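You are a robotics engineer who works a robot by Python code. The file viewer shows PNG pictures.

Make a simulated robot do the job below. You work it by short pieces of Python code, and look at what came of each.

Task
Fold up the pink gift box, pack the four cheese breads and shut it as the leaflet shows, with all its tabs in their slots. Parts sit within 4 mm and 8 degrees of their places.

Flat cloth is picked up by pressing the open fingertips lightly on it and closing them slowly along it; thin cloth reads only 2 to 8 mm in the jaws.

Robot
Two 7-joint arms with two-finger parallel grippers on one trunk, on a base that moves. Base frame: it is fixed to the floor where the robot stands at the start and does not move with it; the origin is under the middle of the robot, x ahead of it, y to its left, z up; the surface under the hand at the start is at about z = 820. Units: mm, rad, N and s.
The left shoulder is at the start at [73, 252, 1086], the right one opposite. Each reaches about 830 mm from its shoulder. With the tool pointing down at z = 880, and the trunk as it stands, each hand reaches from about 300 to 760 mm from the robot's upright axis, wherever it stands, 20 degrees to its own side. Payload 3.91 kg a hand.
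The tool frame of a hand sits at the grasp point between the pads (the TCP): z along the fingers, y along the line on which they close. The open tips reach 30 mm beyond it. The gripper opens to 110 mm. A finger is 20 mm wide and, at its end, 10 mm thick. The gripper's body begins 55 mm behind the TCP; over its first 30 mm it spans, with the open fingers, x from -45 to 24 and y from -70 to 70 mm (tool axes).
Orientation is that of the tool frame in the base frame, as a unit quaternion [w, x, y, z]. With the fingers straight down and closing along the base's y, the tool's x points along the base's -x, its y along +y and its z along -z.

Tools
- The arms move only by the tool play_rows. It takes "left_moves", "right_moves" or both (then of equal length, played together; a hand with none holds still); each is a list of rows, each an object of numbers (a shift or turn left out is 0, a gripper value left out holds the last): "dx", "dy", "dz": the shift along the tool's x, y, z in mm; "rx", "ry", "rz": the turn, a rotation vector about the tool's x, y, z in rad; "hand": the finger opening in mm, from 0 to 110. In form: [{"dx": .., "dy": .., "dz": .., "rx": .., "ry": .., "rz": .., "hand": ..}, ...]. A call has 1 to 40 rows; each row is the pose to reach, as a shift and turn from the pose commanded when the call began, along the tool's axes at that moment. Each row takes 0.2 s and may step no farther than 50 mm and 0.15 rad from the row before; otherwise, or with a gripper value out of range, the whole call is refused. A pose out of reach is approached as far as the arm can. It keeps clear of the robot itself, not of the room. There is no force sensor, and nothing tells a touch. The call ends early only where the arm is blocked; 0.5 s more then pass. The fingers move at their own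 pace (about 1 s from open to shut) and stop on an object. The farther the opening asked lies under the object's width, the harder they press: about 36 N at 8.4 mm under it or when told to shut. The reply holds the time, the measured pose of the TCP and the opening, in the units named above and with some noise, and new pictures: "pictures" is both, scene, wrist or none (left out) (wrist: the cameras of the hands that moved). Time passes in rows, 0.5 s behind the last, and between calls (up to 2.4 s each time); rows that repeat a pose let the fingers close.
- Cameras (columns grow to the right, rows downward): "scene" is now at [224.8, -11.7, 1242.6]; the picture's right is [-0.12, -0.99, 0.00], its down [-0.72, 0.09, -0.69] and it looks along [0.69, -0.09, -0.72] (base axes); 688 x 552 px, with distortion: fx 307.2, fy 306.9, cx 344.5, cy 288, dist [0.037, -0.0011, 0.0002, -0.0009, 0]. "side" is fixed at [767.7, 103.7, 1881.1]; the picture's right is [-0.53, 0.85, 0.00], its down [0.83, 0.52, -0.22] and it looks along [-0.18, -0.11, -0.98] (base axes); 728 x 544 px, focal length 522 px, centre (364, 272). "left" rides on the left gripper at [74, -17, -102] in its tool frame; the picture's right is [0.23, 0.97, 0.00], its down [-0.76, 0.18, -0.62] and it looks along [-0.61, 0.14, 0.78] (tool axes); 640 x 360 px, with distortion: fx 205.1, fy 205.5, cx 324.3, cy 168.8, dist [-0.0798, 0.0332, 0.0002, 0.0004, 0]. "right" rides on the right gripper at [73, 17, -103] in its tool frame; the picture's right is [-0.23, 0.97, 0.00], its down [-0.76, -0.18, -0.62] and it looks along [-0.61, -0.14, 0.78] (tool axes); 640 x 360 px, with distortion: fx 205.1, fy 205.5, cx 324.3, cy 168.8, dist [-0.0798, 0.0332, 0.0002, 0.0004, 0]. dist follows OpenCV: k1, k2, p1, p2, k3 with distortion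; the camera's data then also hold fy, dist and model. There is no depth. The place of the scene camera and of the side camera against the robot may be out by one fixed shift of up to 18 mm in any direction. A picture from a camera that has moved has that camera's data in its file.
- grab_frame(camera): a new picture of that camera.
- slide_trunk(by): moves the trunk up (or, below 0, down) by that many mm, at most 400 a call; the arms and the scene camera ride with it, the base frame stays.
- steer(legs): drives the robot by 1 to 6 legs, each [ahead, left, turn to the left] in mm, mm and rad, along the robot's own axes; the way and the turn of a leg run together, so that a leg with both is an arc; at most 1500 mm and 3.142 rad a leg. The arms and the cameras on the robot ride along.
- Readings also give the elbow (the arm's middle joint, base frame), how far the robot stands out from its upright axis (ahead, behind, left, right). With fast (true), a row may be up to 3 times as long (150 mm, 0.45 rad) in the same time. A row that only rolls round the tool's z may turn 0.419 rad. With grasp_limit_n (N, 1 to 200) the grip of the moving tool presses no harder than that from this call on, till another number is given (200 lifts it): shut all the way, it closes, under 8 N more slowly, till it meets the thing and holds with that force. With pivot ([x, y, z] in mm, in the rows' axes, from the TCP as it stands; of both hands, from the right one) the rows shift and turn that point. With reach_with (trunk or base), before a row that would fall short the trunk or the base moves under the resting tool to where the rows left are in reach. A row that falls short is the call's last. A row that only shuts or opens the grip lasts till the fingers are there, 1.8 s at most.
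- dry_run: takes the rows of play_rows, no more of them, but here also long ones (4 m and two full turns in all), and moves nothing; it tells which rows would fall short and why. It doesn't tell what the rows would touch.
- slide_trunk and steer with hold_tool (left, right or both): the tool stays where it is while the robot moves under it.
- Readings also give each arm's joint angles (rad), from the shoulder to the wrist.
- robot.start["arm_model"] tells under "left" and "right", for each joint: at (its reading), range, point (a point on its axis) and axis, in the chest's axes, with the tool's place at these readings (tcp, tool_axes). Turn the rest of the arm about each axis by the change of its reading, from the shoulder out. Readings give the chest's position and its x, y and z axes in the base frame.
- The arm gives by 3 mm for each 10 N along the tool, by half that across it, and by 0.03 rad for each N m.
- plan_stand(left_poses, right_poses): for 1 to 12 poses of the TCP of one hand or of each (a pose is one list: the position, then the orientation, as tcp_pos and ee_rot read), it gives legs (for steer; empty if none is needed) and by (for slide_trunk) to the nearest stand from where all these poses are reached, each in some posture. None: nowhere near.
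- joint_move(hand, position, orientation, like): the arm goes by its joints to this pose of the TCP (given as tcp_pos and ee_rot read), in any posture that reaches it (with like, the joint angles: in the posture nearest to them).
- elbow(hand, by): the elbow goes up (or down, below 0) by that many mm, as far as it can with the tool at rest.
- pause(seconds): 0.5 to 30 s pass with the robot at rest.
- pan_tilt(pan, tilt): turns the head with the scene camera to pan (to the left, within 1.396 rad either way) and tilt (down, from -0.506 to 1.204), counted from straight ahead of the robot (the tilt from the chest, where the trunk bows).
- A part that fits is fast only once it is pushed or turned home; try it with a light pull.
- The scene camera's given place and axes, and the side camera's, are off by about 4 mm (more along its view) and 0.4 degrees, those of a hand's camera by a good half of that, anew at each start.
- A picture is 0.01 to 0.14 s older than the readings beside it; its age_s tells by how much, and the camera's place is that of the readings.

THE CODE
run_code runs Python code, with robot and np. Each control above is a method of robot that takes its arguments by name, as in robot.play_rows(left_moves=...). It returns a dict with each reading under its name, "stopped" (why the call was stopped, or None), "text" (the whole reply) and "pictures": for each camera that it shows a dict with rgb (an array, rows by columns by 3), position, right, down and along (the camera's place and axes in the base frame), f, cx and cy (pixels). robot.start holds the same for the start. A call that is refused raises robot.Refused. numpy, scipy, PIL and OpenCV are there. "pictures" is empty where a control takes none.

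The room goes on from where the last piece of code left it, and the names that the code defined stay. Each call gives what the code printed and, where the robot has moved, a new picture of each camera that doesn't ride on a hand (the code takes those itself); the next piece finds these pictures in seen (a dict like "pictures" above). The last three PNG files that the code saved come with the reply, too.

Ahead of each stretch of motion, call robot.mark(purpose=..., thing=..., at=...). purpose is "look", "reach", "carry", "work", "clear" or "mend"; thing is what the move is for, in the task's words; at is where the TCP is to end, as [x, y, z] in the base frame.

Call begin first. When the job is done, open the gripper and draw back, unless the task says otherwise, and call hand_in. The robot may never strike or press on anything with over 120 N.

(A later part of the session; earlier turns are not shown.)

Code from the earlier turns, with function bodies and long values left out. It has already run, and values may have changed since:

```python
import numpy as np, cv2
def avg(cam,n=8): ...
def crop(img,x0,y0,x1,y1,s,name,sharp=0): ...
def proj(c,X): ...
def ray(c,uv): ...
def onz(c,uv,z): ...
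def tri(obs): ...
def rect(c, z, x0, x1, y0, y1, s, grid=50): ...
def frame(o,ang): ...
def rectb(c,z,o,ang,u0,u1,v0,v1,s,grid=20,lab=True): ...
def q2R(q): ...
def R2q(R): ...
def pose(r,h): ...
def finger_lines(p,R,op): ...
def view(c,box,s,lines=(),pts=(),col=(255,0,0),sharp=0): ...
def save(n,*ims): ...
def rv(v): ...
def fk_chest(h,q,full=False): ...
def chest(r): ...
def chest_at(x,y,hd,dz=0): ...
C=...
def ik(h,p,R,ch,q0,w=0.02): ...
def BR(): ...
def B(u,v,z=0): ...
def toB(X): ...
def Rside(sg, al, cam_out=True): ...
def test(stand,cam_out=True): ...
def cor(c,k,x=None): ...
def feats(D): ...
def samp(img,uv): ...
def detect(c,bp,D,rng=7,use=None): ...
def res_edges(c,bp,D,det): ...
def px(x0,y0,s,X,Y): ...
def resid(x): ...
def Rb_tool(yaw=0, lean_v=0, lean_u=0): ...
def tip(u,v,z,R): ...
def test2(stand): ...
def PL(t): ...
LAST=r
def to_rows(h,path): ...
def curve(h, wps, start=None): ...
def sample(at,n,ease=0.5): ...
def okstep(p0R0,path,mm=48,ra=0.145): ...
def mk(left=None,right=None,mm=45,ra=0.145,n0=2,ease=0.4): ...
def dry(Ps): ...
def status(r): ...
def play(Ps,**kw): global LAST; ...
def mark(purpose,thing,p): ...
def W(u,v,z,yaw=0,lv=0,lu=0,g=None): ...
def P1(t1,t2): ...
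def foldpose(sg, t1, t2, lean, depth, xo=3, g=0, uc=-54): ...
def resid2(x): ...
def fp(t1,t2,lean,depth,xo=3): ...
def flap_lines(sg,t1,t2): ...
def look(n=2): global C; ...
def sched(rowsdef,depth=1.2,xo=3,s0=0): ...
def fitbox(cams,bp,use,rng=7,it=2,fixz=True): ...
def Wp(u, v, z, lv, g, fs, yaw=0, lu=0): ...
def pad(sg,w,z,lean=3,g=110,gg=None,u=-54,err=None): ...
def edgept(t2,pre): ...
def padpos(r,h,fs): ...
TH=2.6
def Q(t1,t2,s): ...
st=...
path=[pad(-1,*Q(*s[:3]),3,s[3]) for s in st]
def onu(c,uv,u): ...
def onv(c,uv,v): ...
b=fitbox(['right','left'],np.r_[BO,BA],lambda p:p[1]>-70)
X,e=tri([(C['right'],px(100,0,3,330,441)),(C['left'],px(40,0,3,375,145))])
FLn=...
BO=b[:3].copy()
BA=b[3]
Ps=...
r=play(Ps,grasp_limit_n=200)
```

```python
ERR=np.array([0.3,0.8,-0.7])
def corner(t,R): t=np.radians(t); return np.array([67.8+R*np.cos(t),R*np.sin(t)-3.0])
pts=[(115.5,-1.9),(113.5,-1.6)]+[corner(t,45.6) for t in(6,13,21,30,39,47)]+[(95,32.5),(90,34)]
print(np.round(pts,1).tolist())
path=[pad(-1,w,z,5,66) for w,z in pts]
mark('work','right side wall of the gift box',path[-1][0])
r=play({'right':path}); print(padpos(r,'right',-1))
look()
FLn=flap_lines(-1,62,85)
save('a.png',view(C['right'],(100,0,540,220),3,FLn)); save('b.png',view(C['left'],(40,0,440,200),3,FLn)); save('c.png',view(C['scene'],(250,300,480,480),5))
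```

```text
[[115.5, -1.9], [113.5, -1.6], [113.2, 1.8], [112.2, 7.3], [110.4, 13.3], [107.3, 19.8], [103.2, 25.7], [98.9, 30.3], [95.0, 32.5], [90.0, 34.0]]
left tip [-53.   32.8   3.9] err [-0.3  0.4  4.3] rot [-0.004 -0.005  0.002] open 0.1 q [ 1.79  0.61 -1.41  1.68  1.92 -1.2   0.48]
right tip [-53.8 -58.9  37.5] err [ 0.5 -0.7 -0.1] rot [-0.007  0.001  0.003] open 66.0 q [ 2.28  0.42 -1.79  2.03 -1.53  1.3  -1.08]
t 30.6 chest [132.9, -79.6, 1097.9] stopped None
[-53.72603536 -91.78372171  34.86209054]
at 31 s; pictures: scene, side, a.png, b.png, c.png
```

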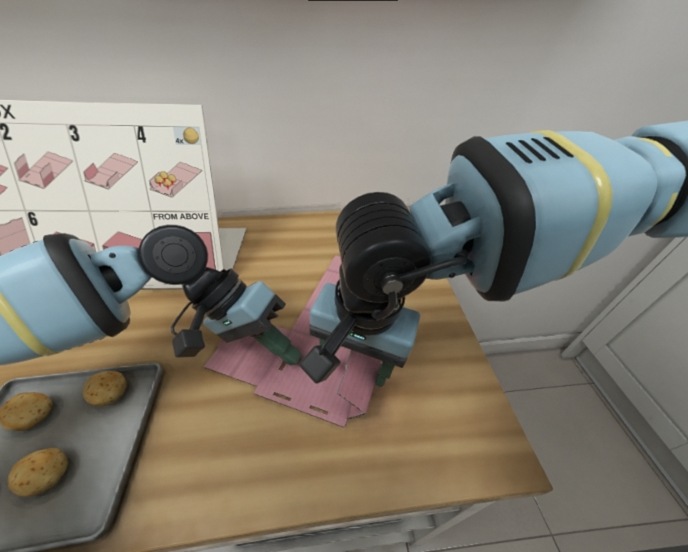

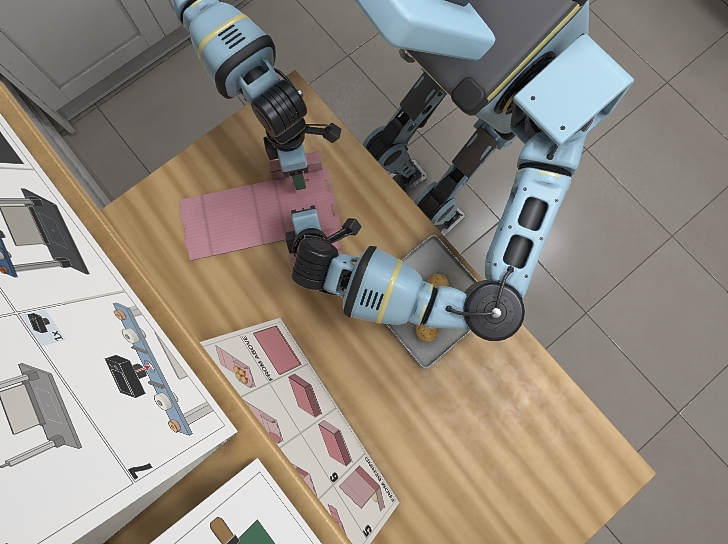

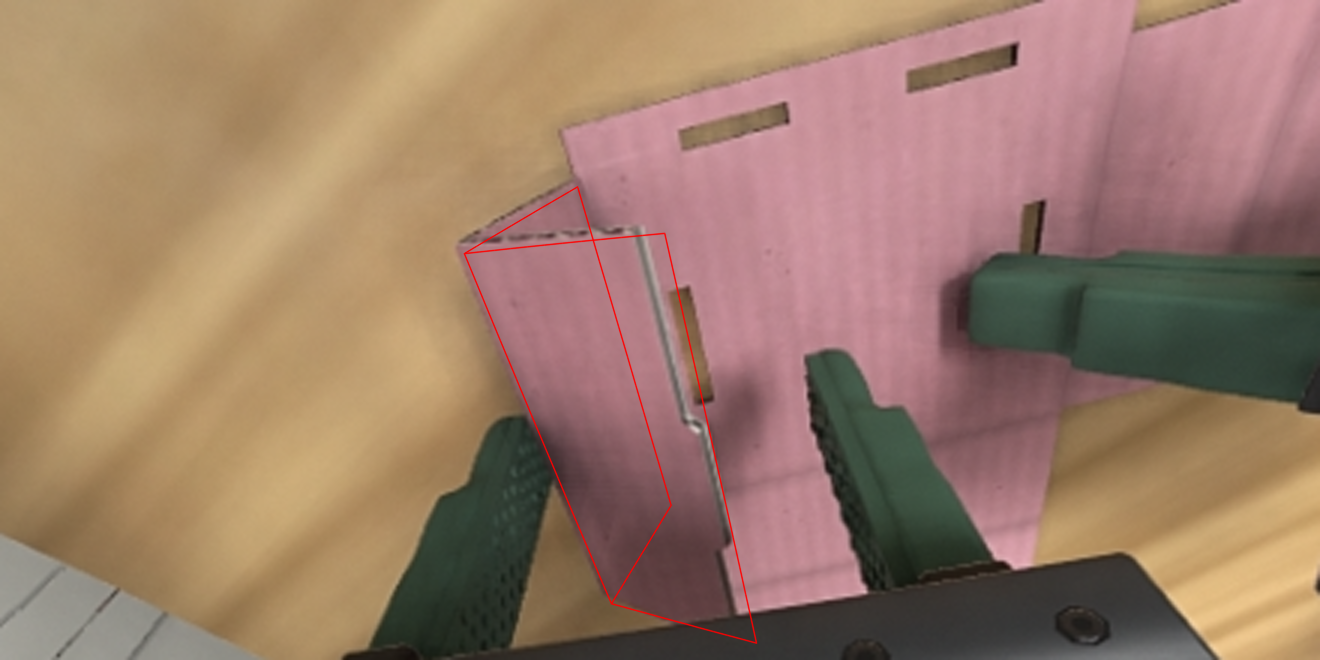

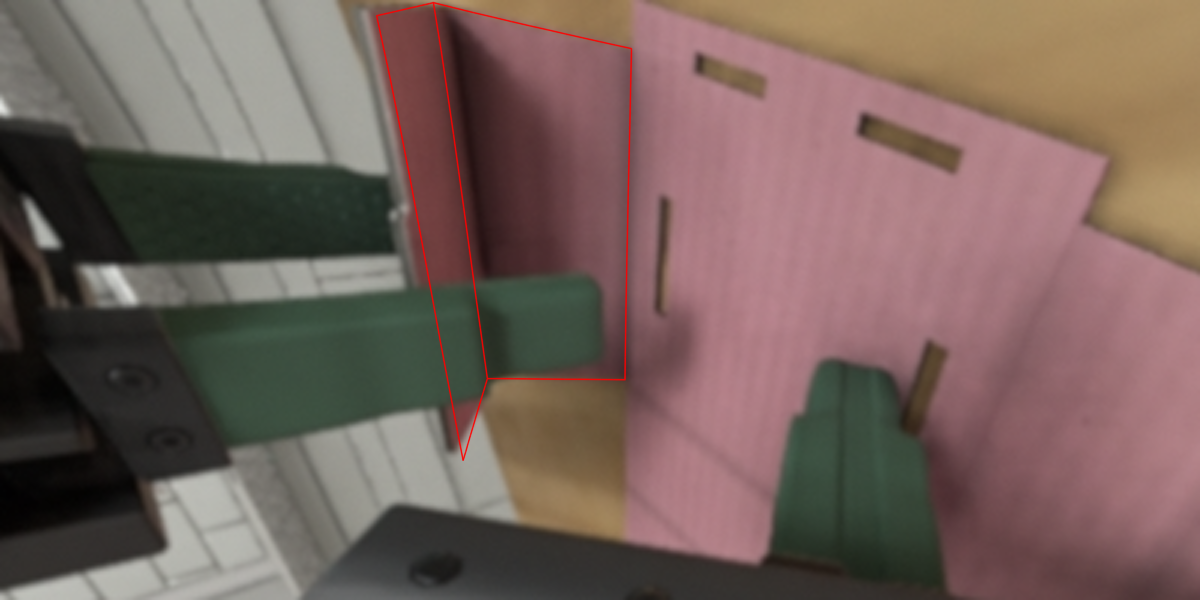

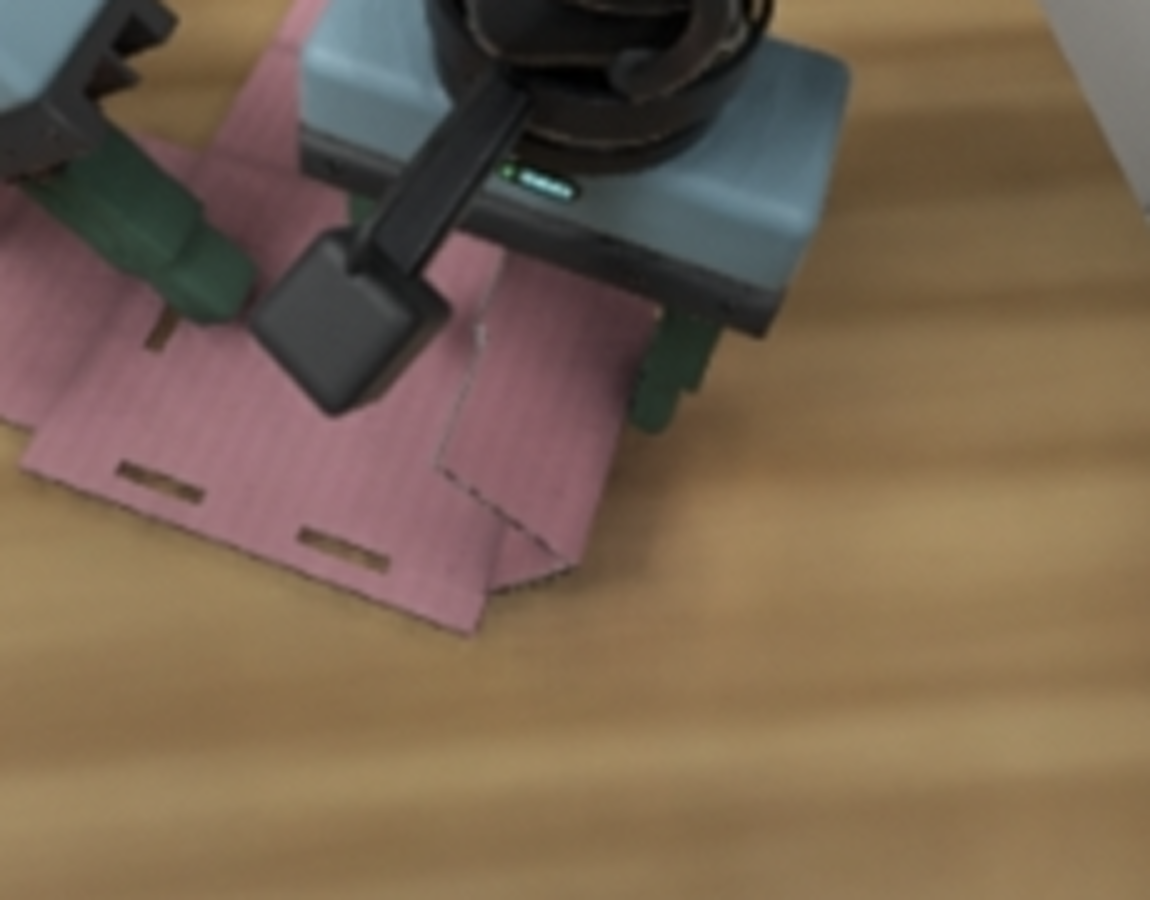

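```python
ERR=np.array([0.3,0.5,-0.4])
pts=[(84,34),(77,33),(70,31.5),(64,30.5),(59.5,29.8),(57.5,29.3),(61,30),(70,32),(78,40),(82,56),(84,70)]
path=[pad(-1,w,z,5,66) for w,z in pts]
dry({'right':path})
mark('work','right side wall of the gift box',path[5][0])
r=play({'right':path}); print(padpos(r,'right',-1))
look()
FLn=flap_lines(-1,88,80)
save('a.png',view(C['right'],(100,0,540,220),3,FLn)); save('b.png',view(C['left'],(40,0,440,200),3,FLn)); save('c.png',view(C['scene'],(250,300,480,480),5))
```

```text
every row is in reach
left tip [-53.   32.7   3.9] err [-0.3  0.4  4.3] rot [-0.006 -0.003  0.003] open 0.1 q [ 1.79  0.61 -1.41  1.68  1.92 -1.2   0.48]
right tip [-55.  -51.9  72.7] err [-0.7 -0.3 -0.6] rot [ 0.002 -0.     0.003] open 65.4 q [ 2.34  0.41 -1.74  2.   -1.45  1.34 -1.1 ]
t 33.8 chest [133.3, -81.0, 1098.5] stopped None
[-54.92665035 -84.4790401   69.8180678 ]
at 34 s; pictures: scene, side, a.png, b.png, c.png
```

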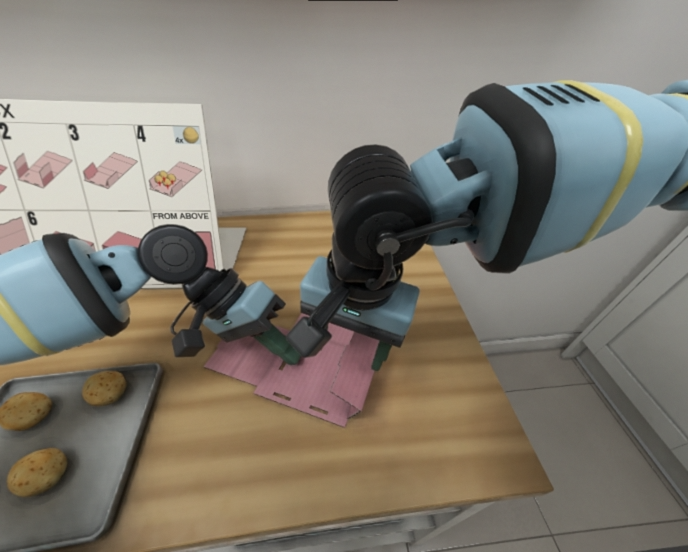

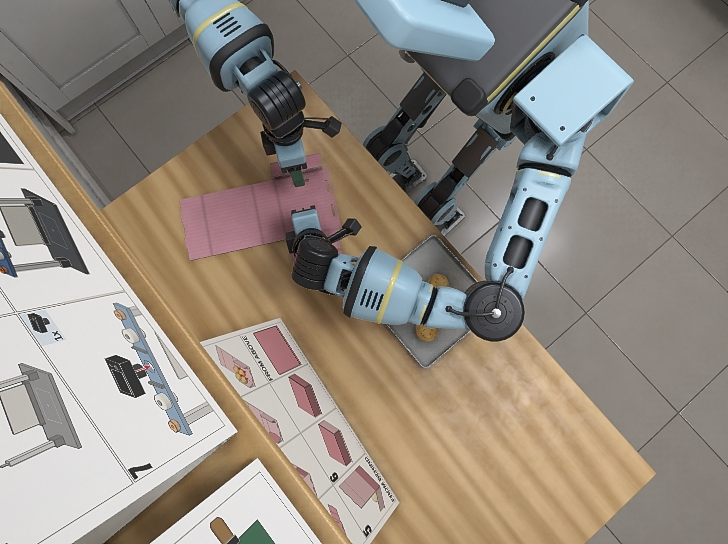

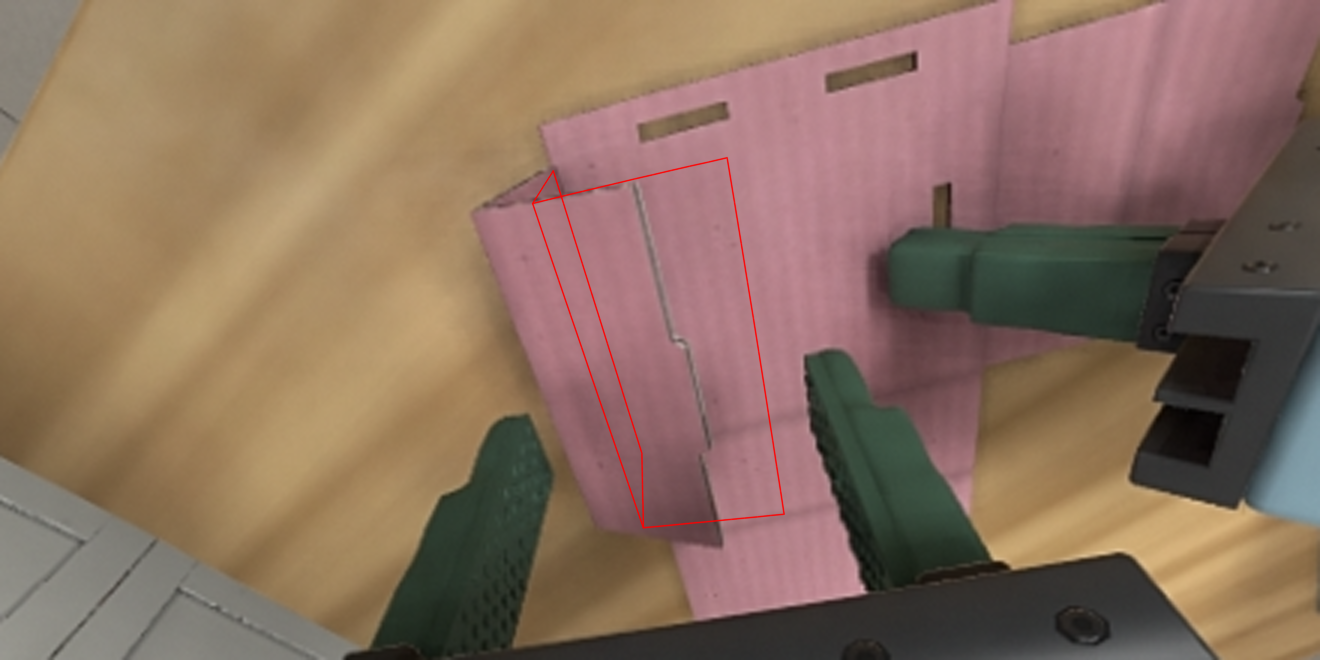

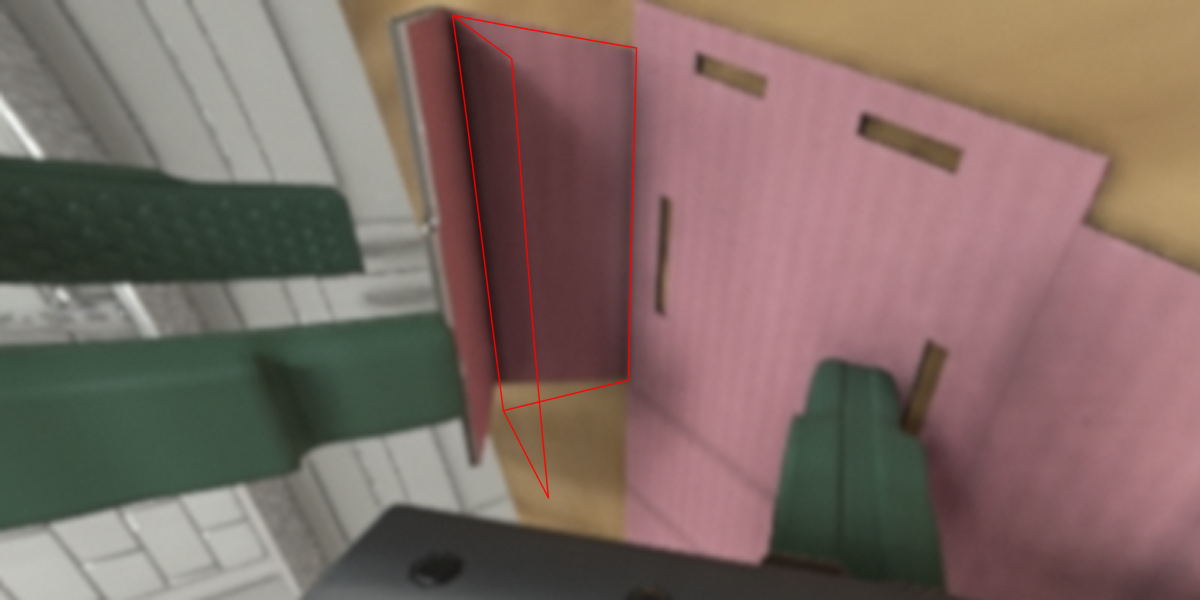

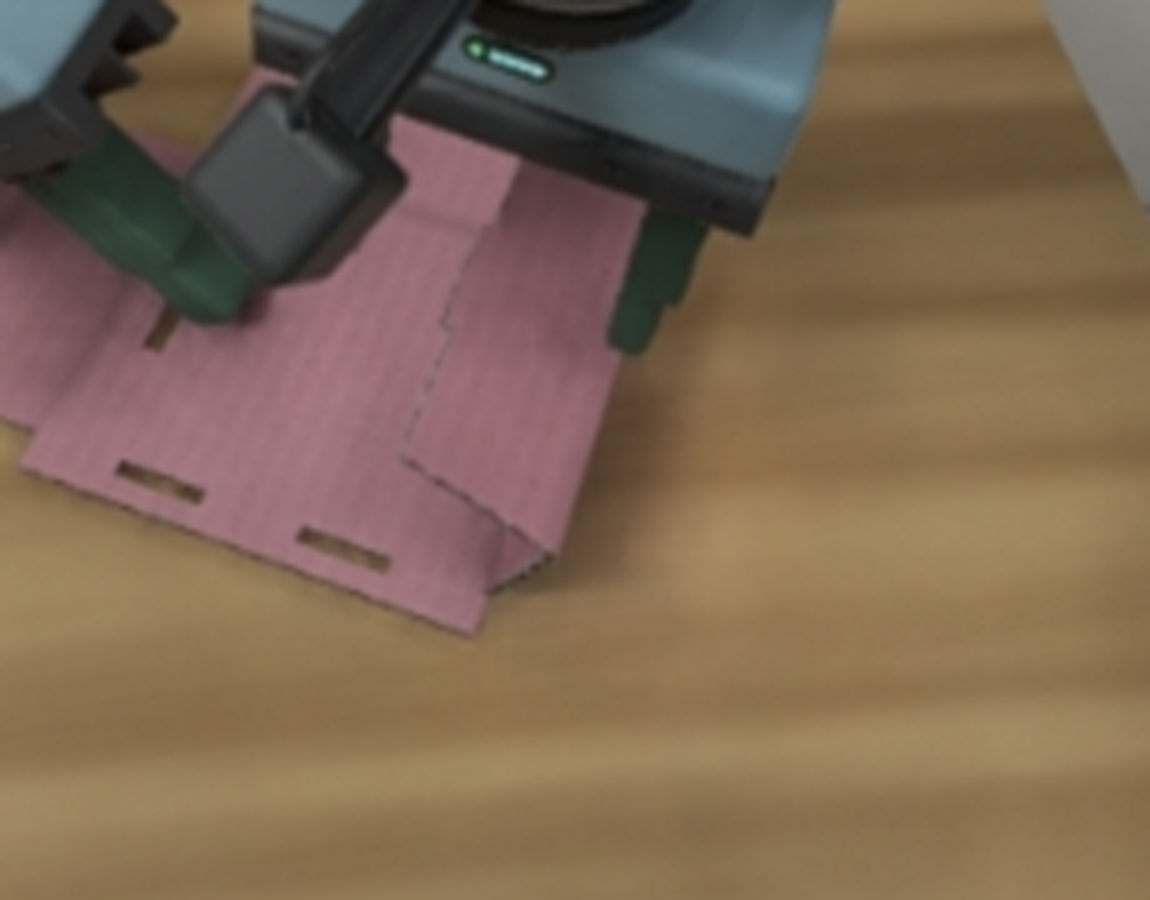

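```python
def angles(sg,c2,e):
    c2=np.array([sg*c2[1],c2[2]]); e=np.array([sg*e[1],e[2]])
    t1=np.degrees(np.arctan2(c2[1],c2[0]-67.8)); t=np.degrees(np.arctan2(*(e-c2)[::-1]))%360
    print('c2',np.round(c2,1),'end',np.round(e,1),'t1',round(t1,1),'t2',round(t-t1,1),'len',np.round([np.hypot(c2[0]-67.8,c2[1]),np.linalg.norm(e-c2)],1))
X1,e1=tri([(C['right'],px(100,0,3,484,207)),(C['left'],px(40,0,3,443,10))]); X2,e2=tri([(C['right'],px(100,0,3,638,183)),(C['left'],px(40,0,3,400,22))])
print(toB(X1),toB(X2),e1,e2); angles(-1,toB(X1),toB(X2))
FLn=flap_lines(-1,71,81)
save('a.png',view(C['right'],(220,30,400,200),6,FLn)); save('b.png',view(C['left'],(140,0,300,170),6,FLn))
```

```text
[-106.1620799   -81.47401855   42.47910579] [-106.38428772  -43.88948031   65.1355085 ] [array([0.7, 1.6]), array([-0.1, -2.1])] [array([0.3, 0.9]), array([-0.1, -1.2])]
c2 [81.5 42.5] end [43.9 65.1] t1 72.2 t2 76.8 len [44.6 43.9]
at 34 s; pictures: a.png, b.png
```

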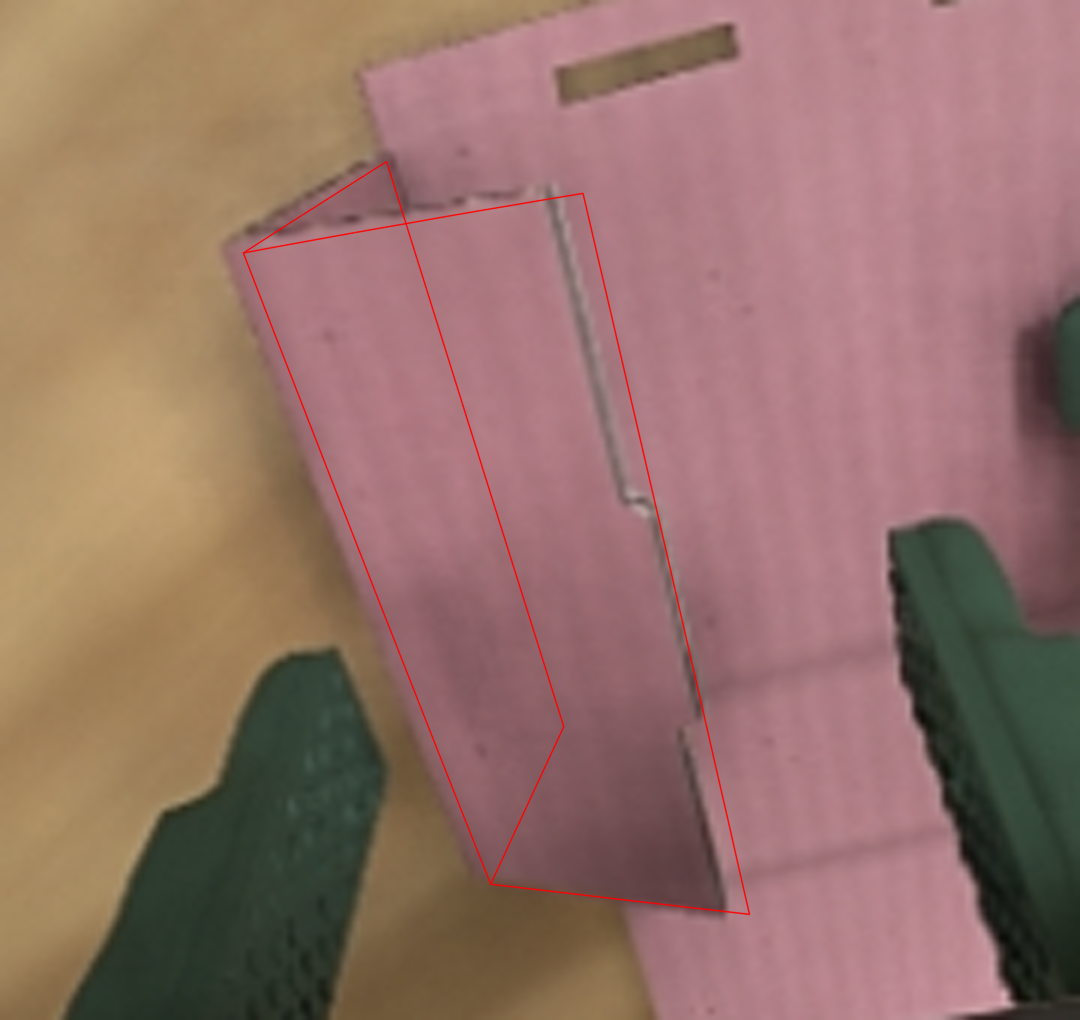

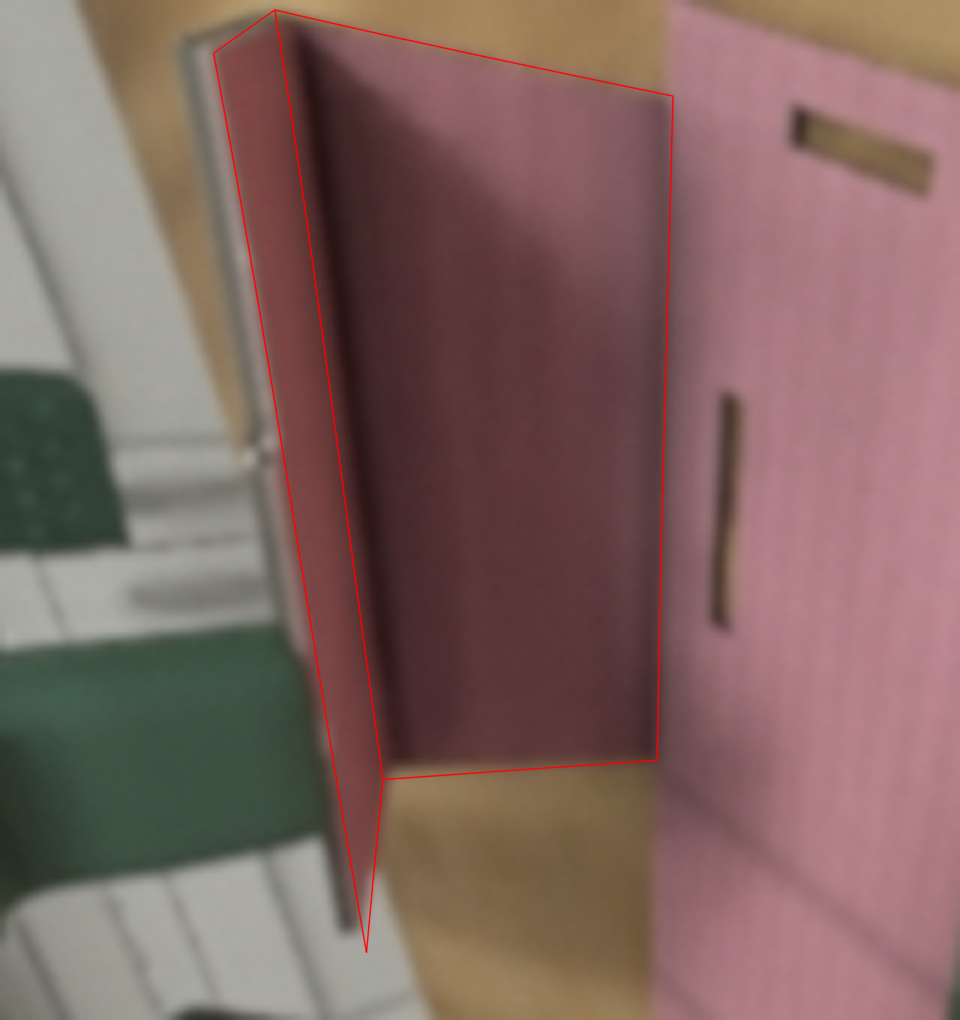

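```python
ERR=np.array([0,0.2,-0.4])
pts=[(89,56,5),(88,40,6),(79,33,8),(69,31,10),(60,29,12),(53.5,26.3,14),(50,24,15),(49,23.3,15),(53,26,14),(63,30,12),(73,35,10),(80,48,9),(84,66,9),(86,80,9)]
path=[pad(-1,w,z,l,66) for w,z,l in pts]
dry({'right':path})
mark('work','right side wall of the gift box',path[7][0])
r=play({'right':path}); print(padpos(r,'right',-1))
look()
FLn=flap_lines(-1,88,78)
save('a.png',view(C['right'],(100,0,540,220),3,FLn)); save('b.png',view(C['left'],(40,0,440,200),3,FLn))
```

```text
every row is in reach
left tip [-53.1  32.6   3.9] err [-0.4  0.3  4.3] rot [-0.006 -0.004  0.002] open 0.1 q [ 1.77  0.6  -1.42  1.67  1.92 -1.19  0.46]
right tip [-56.  -53.2  85.7] err [-1.9  0.3  0.1] rot [0.005 0.002 0.002] open 65.4 q [ 2.31  0.47 -1.7   2.06 -1.49  1.31 -1.09]
t 37.1 chest [131.1, -80.0, 1104.9] stopped None
[-55.95534944 -85.4807604   80.42787277]
at 37 s; pictures: scene, side, a.png, b.png
```

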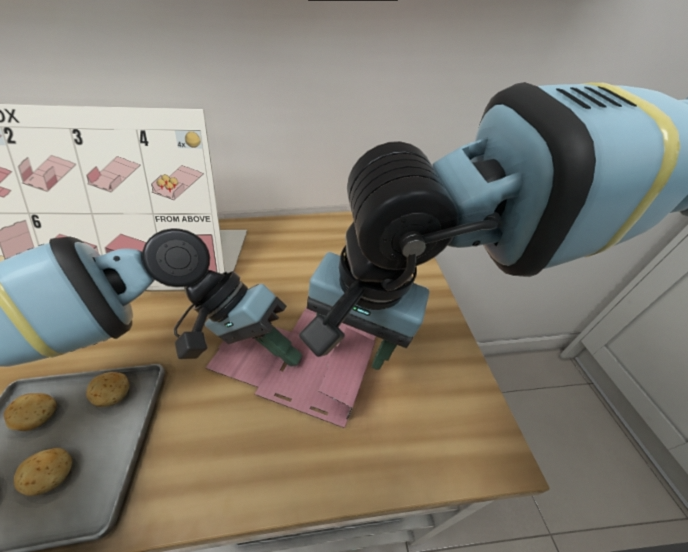

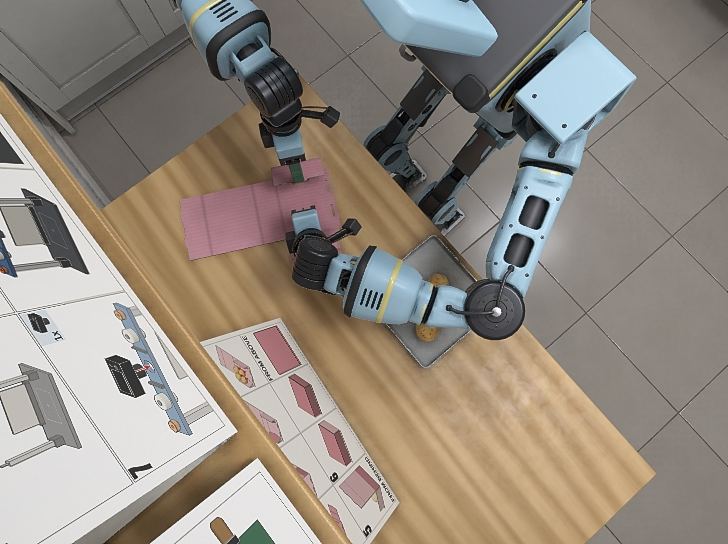

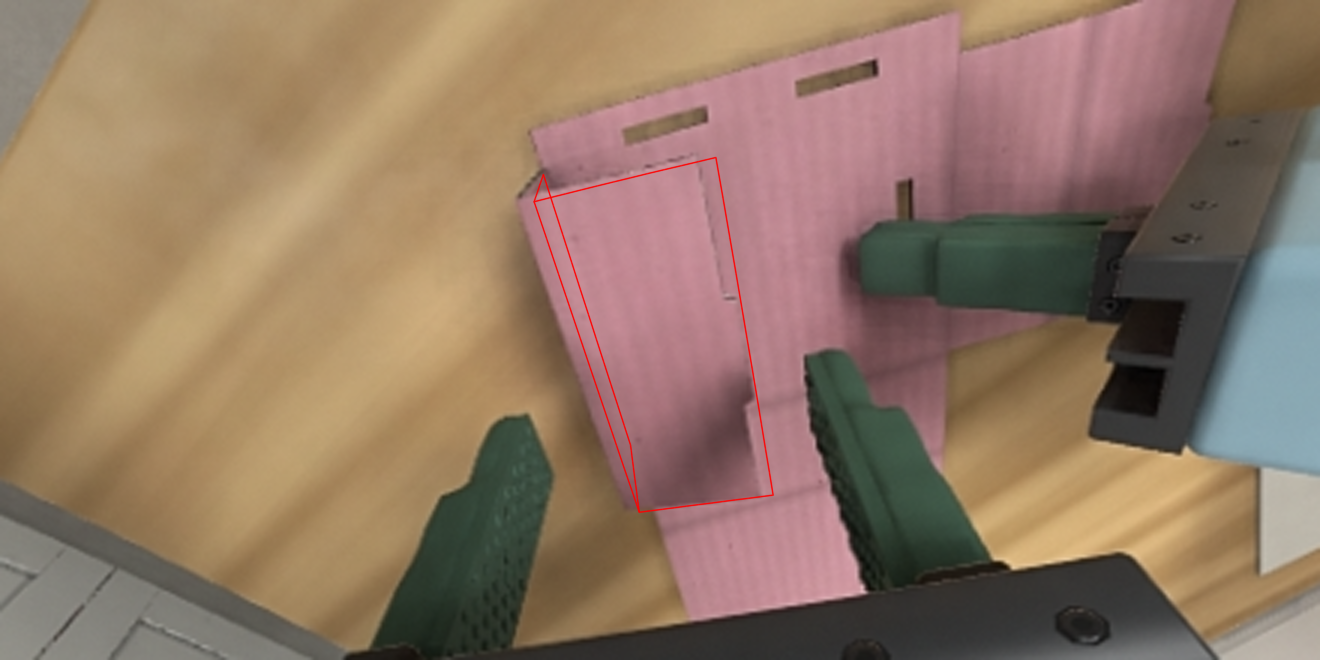

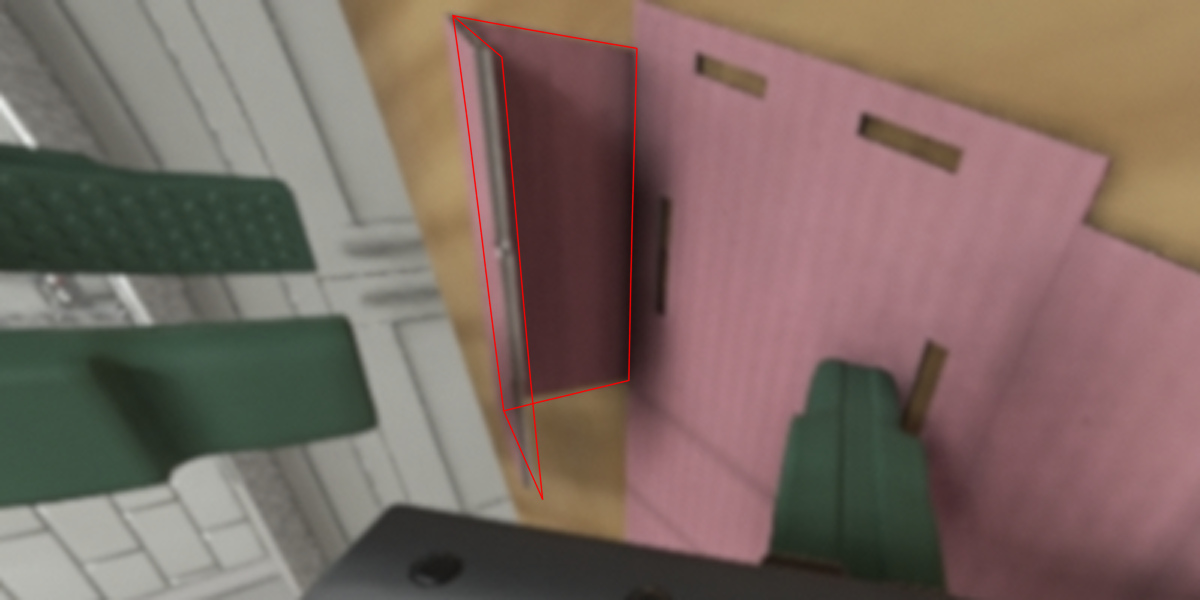

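```python
EL=np.array([0.2,-0.5,0.0])
Ps=mk(left=[W(-54,55,36,0,29,0,15),W(-54,100,36,0,11,0,95),pad(1,169,4,2.3,110,err=EL)],
      right=[W(-52.3,-75,92,-50,-22,0,110),W(-52.3,-84,62,-90,-35,0,110)])
print(len(Ps['left'])); dry(Ps)
print([np.round(toB(p+R@np.array([0,g/2+10,30]))[1:],0).tolist() for p,R,g in Ps['left']])
mark('reach','left side flap of the gift box',Ps['left'][-1][0])
r=play(Ps); print(padpos(r,'left',1))
look()
b=fitbox(['right','left'],np.r_[BO,BA],lambda p:p[1]>-20 or p[0]>10); print(toB(b[:3]))
save('a.png',view(C['right'],(100,0,540,220),3,flap_lines(-1,86,78))); save('b.png',rectb(C['left'],BO[2],BO,BA,-125,15,20,185,6,10))
```

```text
14
every row is in reach
[[44.0, 2.0], [50.0, 11.0], [57.0, 21.0], [65.0, 27.0], [76.0, 27.0], [90.0, 26.0], [107.0, 24.0], [124.0, 23.0], [141.0, 23.0], [154.0, 25.0], [163.0, 24.0], [170.0, 18.0], [176.0, 10.0], [179.0, 4.0]]
left tip [-53.7 113.    7.7] err [ 0.4 -1.5  1.5] rot [-0.002 -0.002  0.001] open 108.5 q [ 2.04  0.54 -1.63  1.77  1.54 -1.46  0.76]
right tip [-53.7 -81.9  60.8] err [-1.3  2.1 -1.2] rot [-0.002 -0.     0.005] open 109.6 q [ 2.07  0.85 -1.66  2.39 -1.96  0.97  0.54]
t 40.3 chest [131.6, -80.3, 1104.7] stopped None
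[-53.80252029 167.1529666    5.43102455]
{'right': (31, 0.41), 'left': (35, 0.65)} [ 546.9 -229.4  823. ] -45.873684065591554
[-1.07061654  2.40338887  0.        ]
at 40 s; pictures: scene, side, a.png, b.png
```

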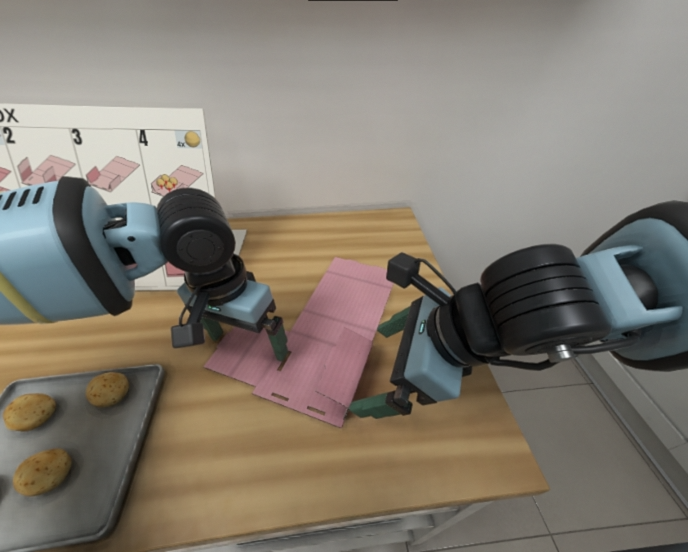

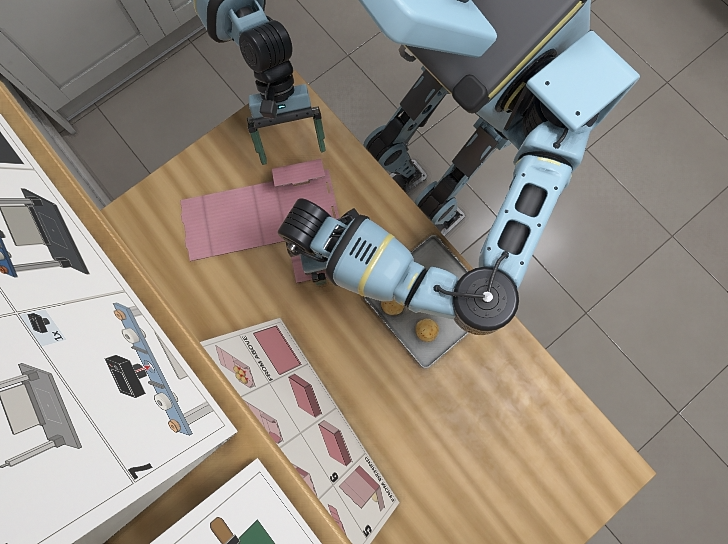

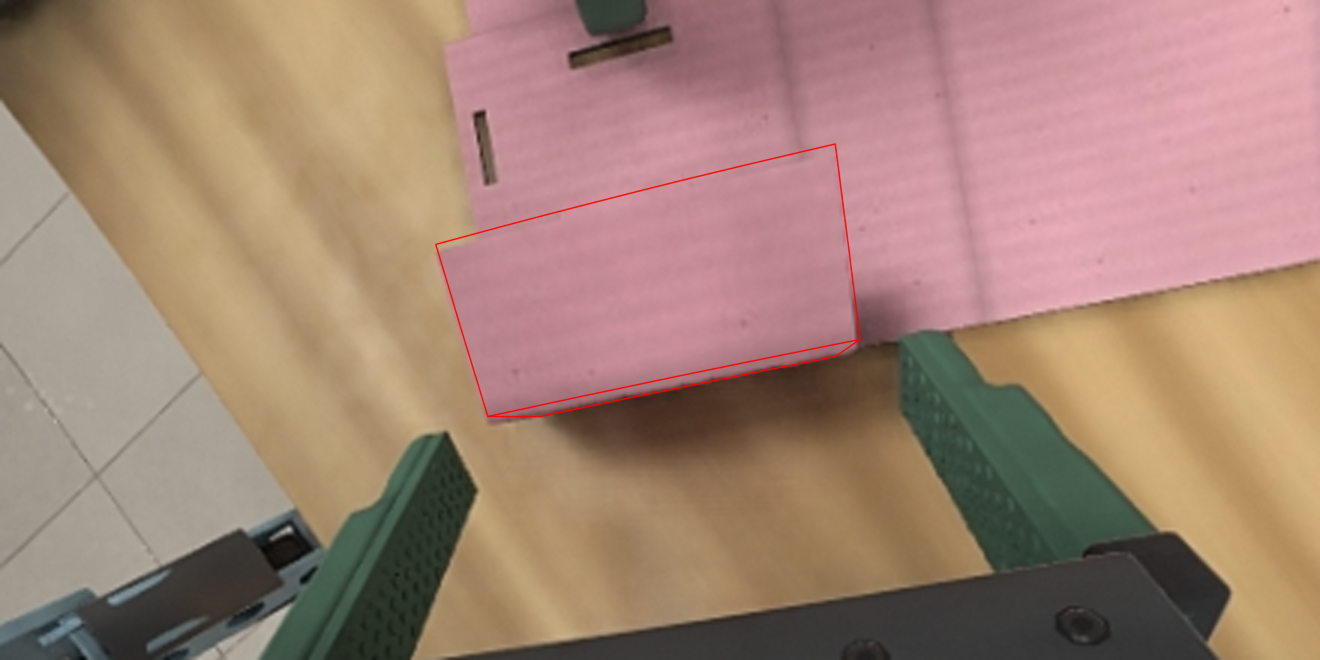

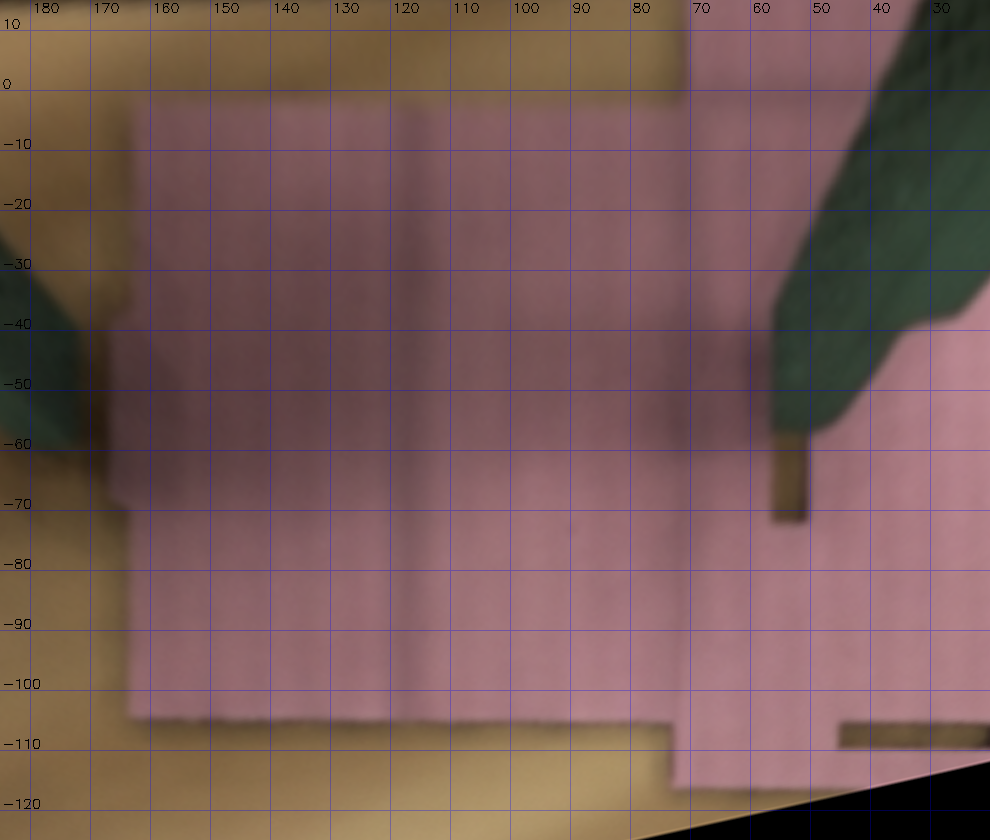

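```python
for cams in(['right'],['left'],['scene'],['side']):
    bb=fitbox(cams,b,lambda p:p[1]>-20 or p[0]>10); print('   ',toB(bb[:3]))
BO=b[:3].copy(); BA=b[3]
status(LAST); print(padpos(LAST,'left',1))
save('a.png',rectb(C['right'],BO[2]+48,BO,BA,-125,15,-90,-10,7,10)); save('b.png',rectb(C['left'],BO[2],BO,BA,-125,15,20,185,6,10))
```

```text
{'right': (31, 0.35)} [ 546.4 -229.6  823. ] -45.658771077085404
    [-1.26558228  1.88546791  0.        ]
{'left': (35, 0.56)} [ 548.  -229.7  823. ] -45.441463044779425
    [-0.04978348  2.92927353  0.        ]
{'scene': (65, 0.12)} [ 548.5 -227.   823. ] -45.671384358742515
    [-1.63739076  5.2002122   0.        ]
{'side': (56, 0.07)} [ 546.6 -228.   823. ] -45.68630822708863
    [-2.26142652  3.07807533  0.        ]
left tip [-54.1 109.9   7.7] err [ 0.4 -1.5  1.5] rot [-0.002 -0.002  0.001] open 108.5 q [ 2.04  0.54 -1.63  1.77  1.54 -1.46  0.76]
right tip [-51.6 -85.   60.8] err [-1.4  2.1 -1.2] rot [-0.002 -0.     0.005] open 109.6 q [ 2.07  0.85 -1.66  2.39 -1.96  0.97  0.54]
t 40.3 chest [131.6, -80.3, 1104.7] stopped None
[-54.83111766 164.06287078   5.43102455]
at 40 s; pictures: a.png, b.png
```

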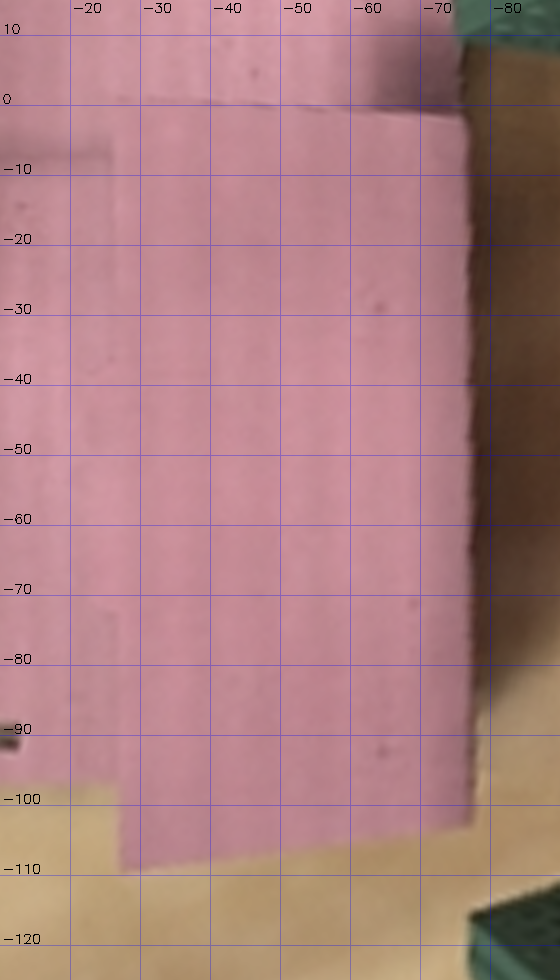

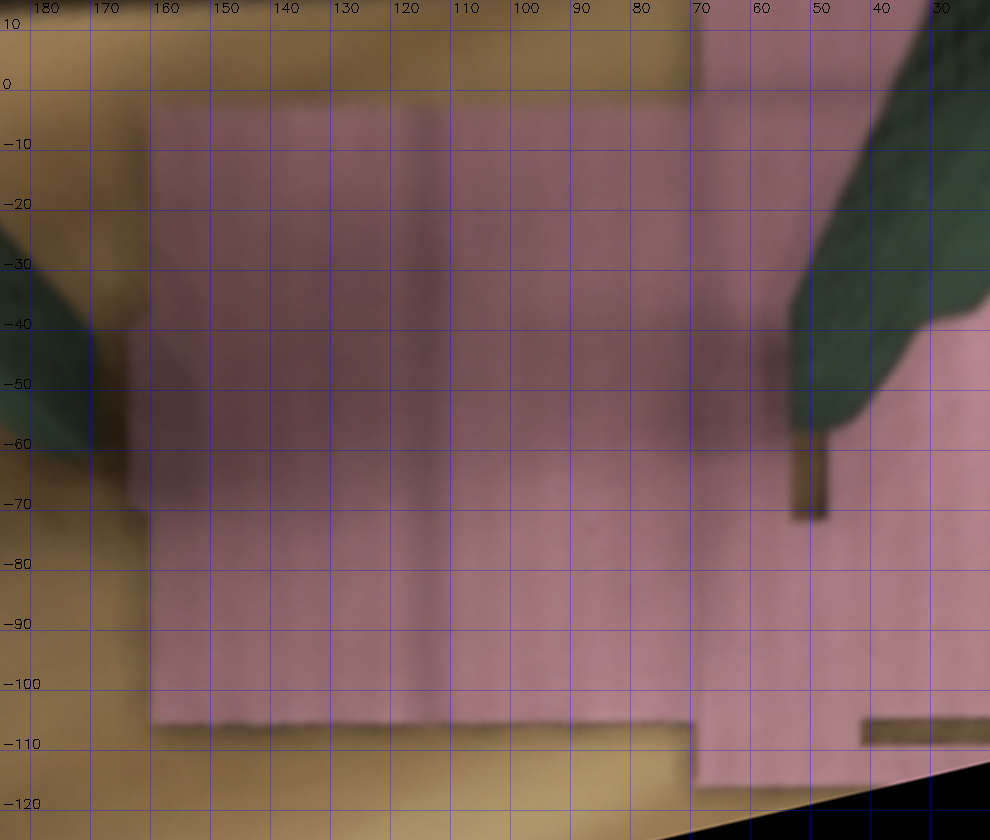

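```python
EL=np.array([0.4,-1.5,1.0])
Ps=mk(left=[pad(1,166,2,2.3,110,108.5,err=EL),pad(1,166,-3.0,2.3,110,108.5,err=EL)],
      right=[W(-51.6,-51,14,-90,-35,0,110),W(-51.6,-44,7,-90,-35,0,110),W(-51.6,-43.5,1.0,-90,-35,0,110)],mm=22,ease=0.8)
print(len(Ps['left'])); dry(Ps)
mark('reach','left side flap of the gift box',Ps['left'][-1][0])
r=play(Ps); print(padpos(r,'left',1))
look()
save('a.png',view(C['right'],(100,0,540,220),3)); save('b.png',rectb(C['left'],BO[2],BO,BA,-125,15,20,185,6,10))
```

```text
5
every row is in reach
left tip [-55.  112.4  -0.3] err [-0.7 -1.   1.5] rot [ 0.004 -0.002  0.001] open 108.5 q [ 2.03  0.54 -1.65  1.76  1.52 -1.45  0.74]
right tip [-53.8 -44.5   5.5] err [-2.3 -1.1  4.4] rot [ 0.003 -0.    -0.003] open 109.5 q [ 1.95  0.7  -1.72  2.25 -2.17  0.93  0.63]
t 41.7 chest [131.4, -79.5, 1106.3] stopped None
[-55.05593931 166.66152204  -2.2327419 ]
at 42 s; pictures: scene, side, a.png, b.png
```

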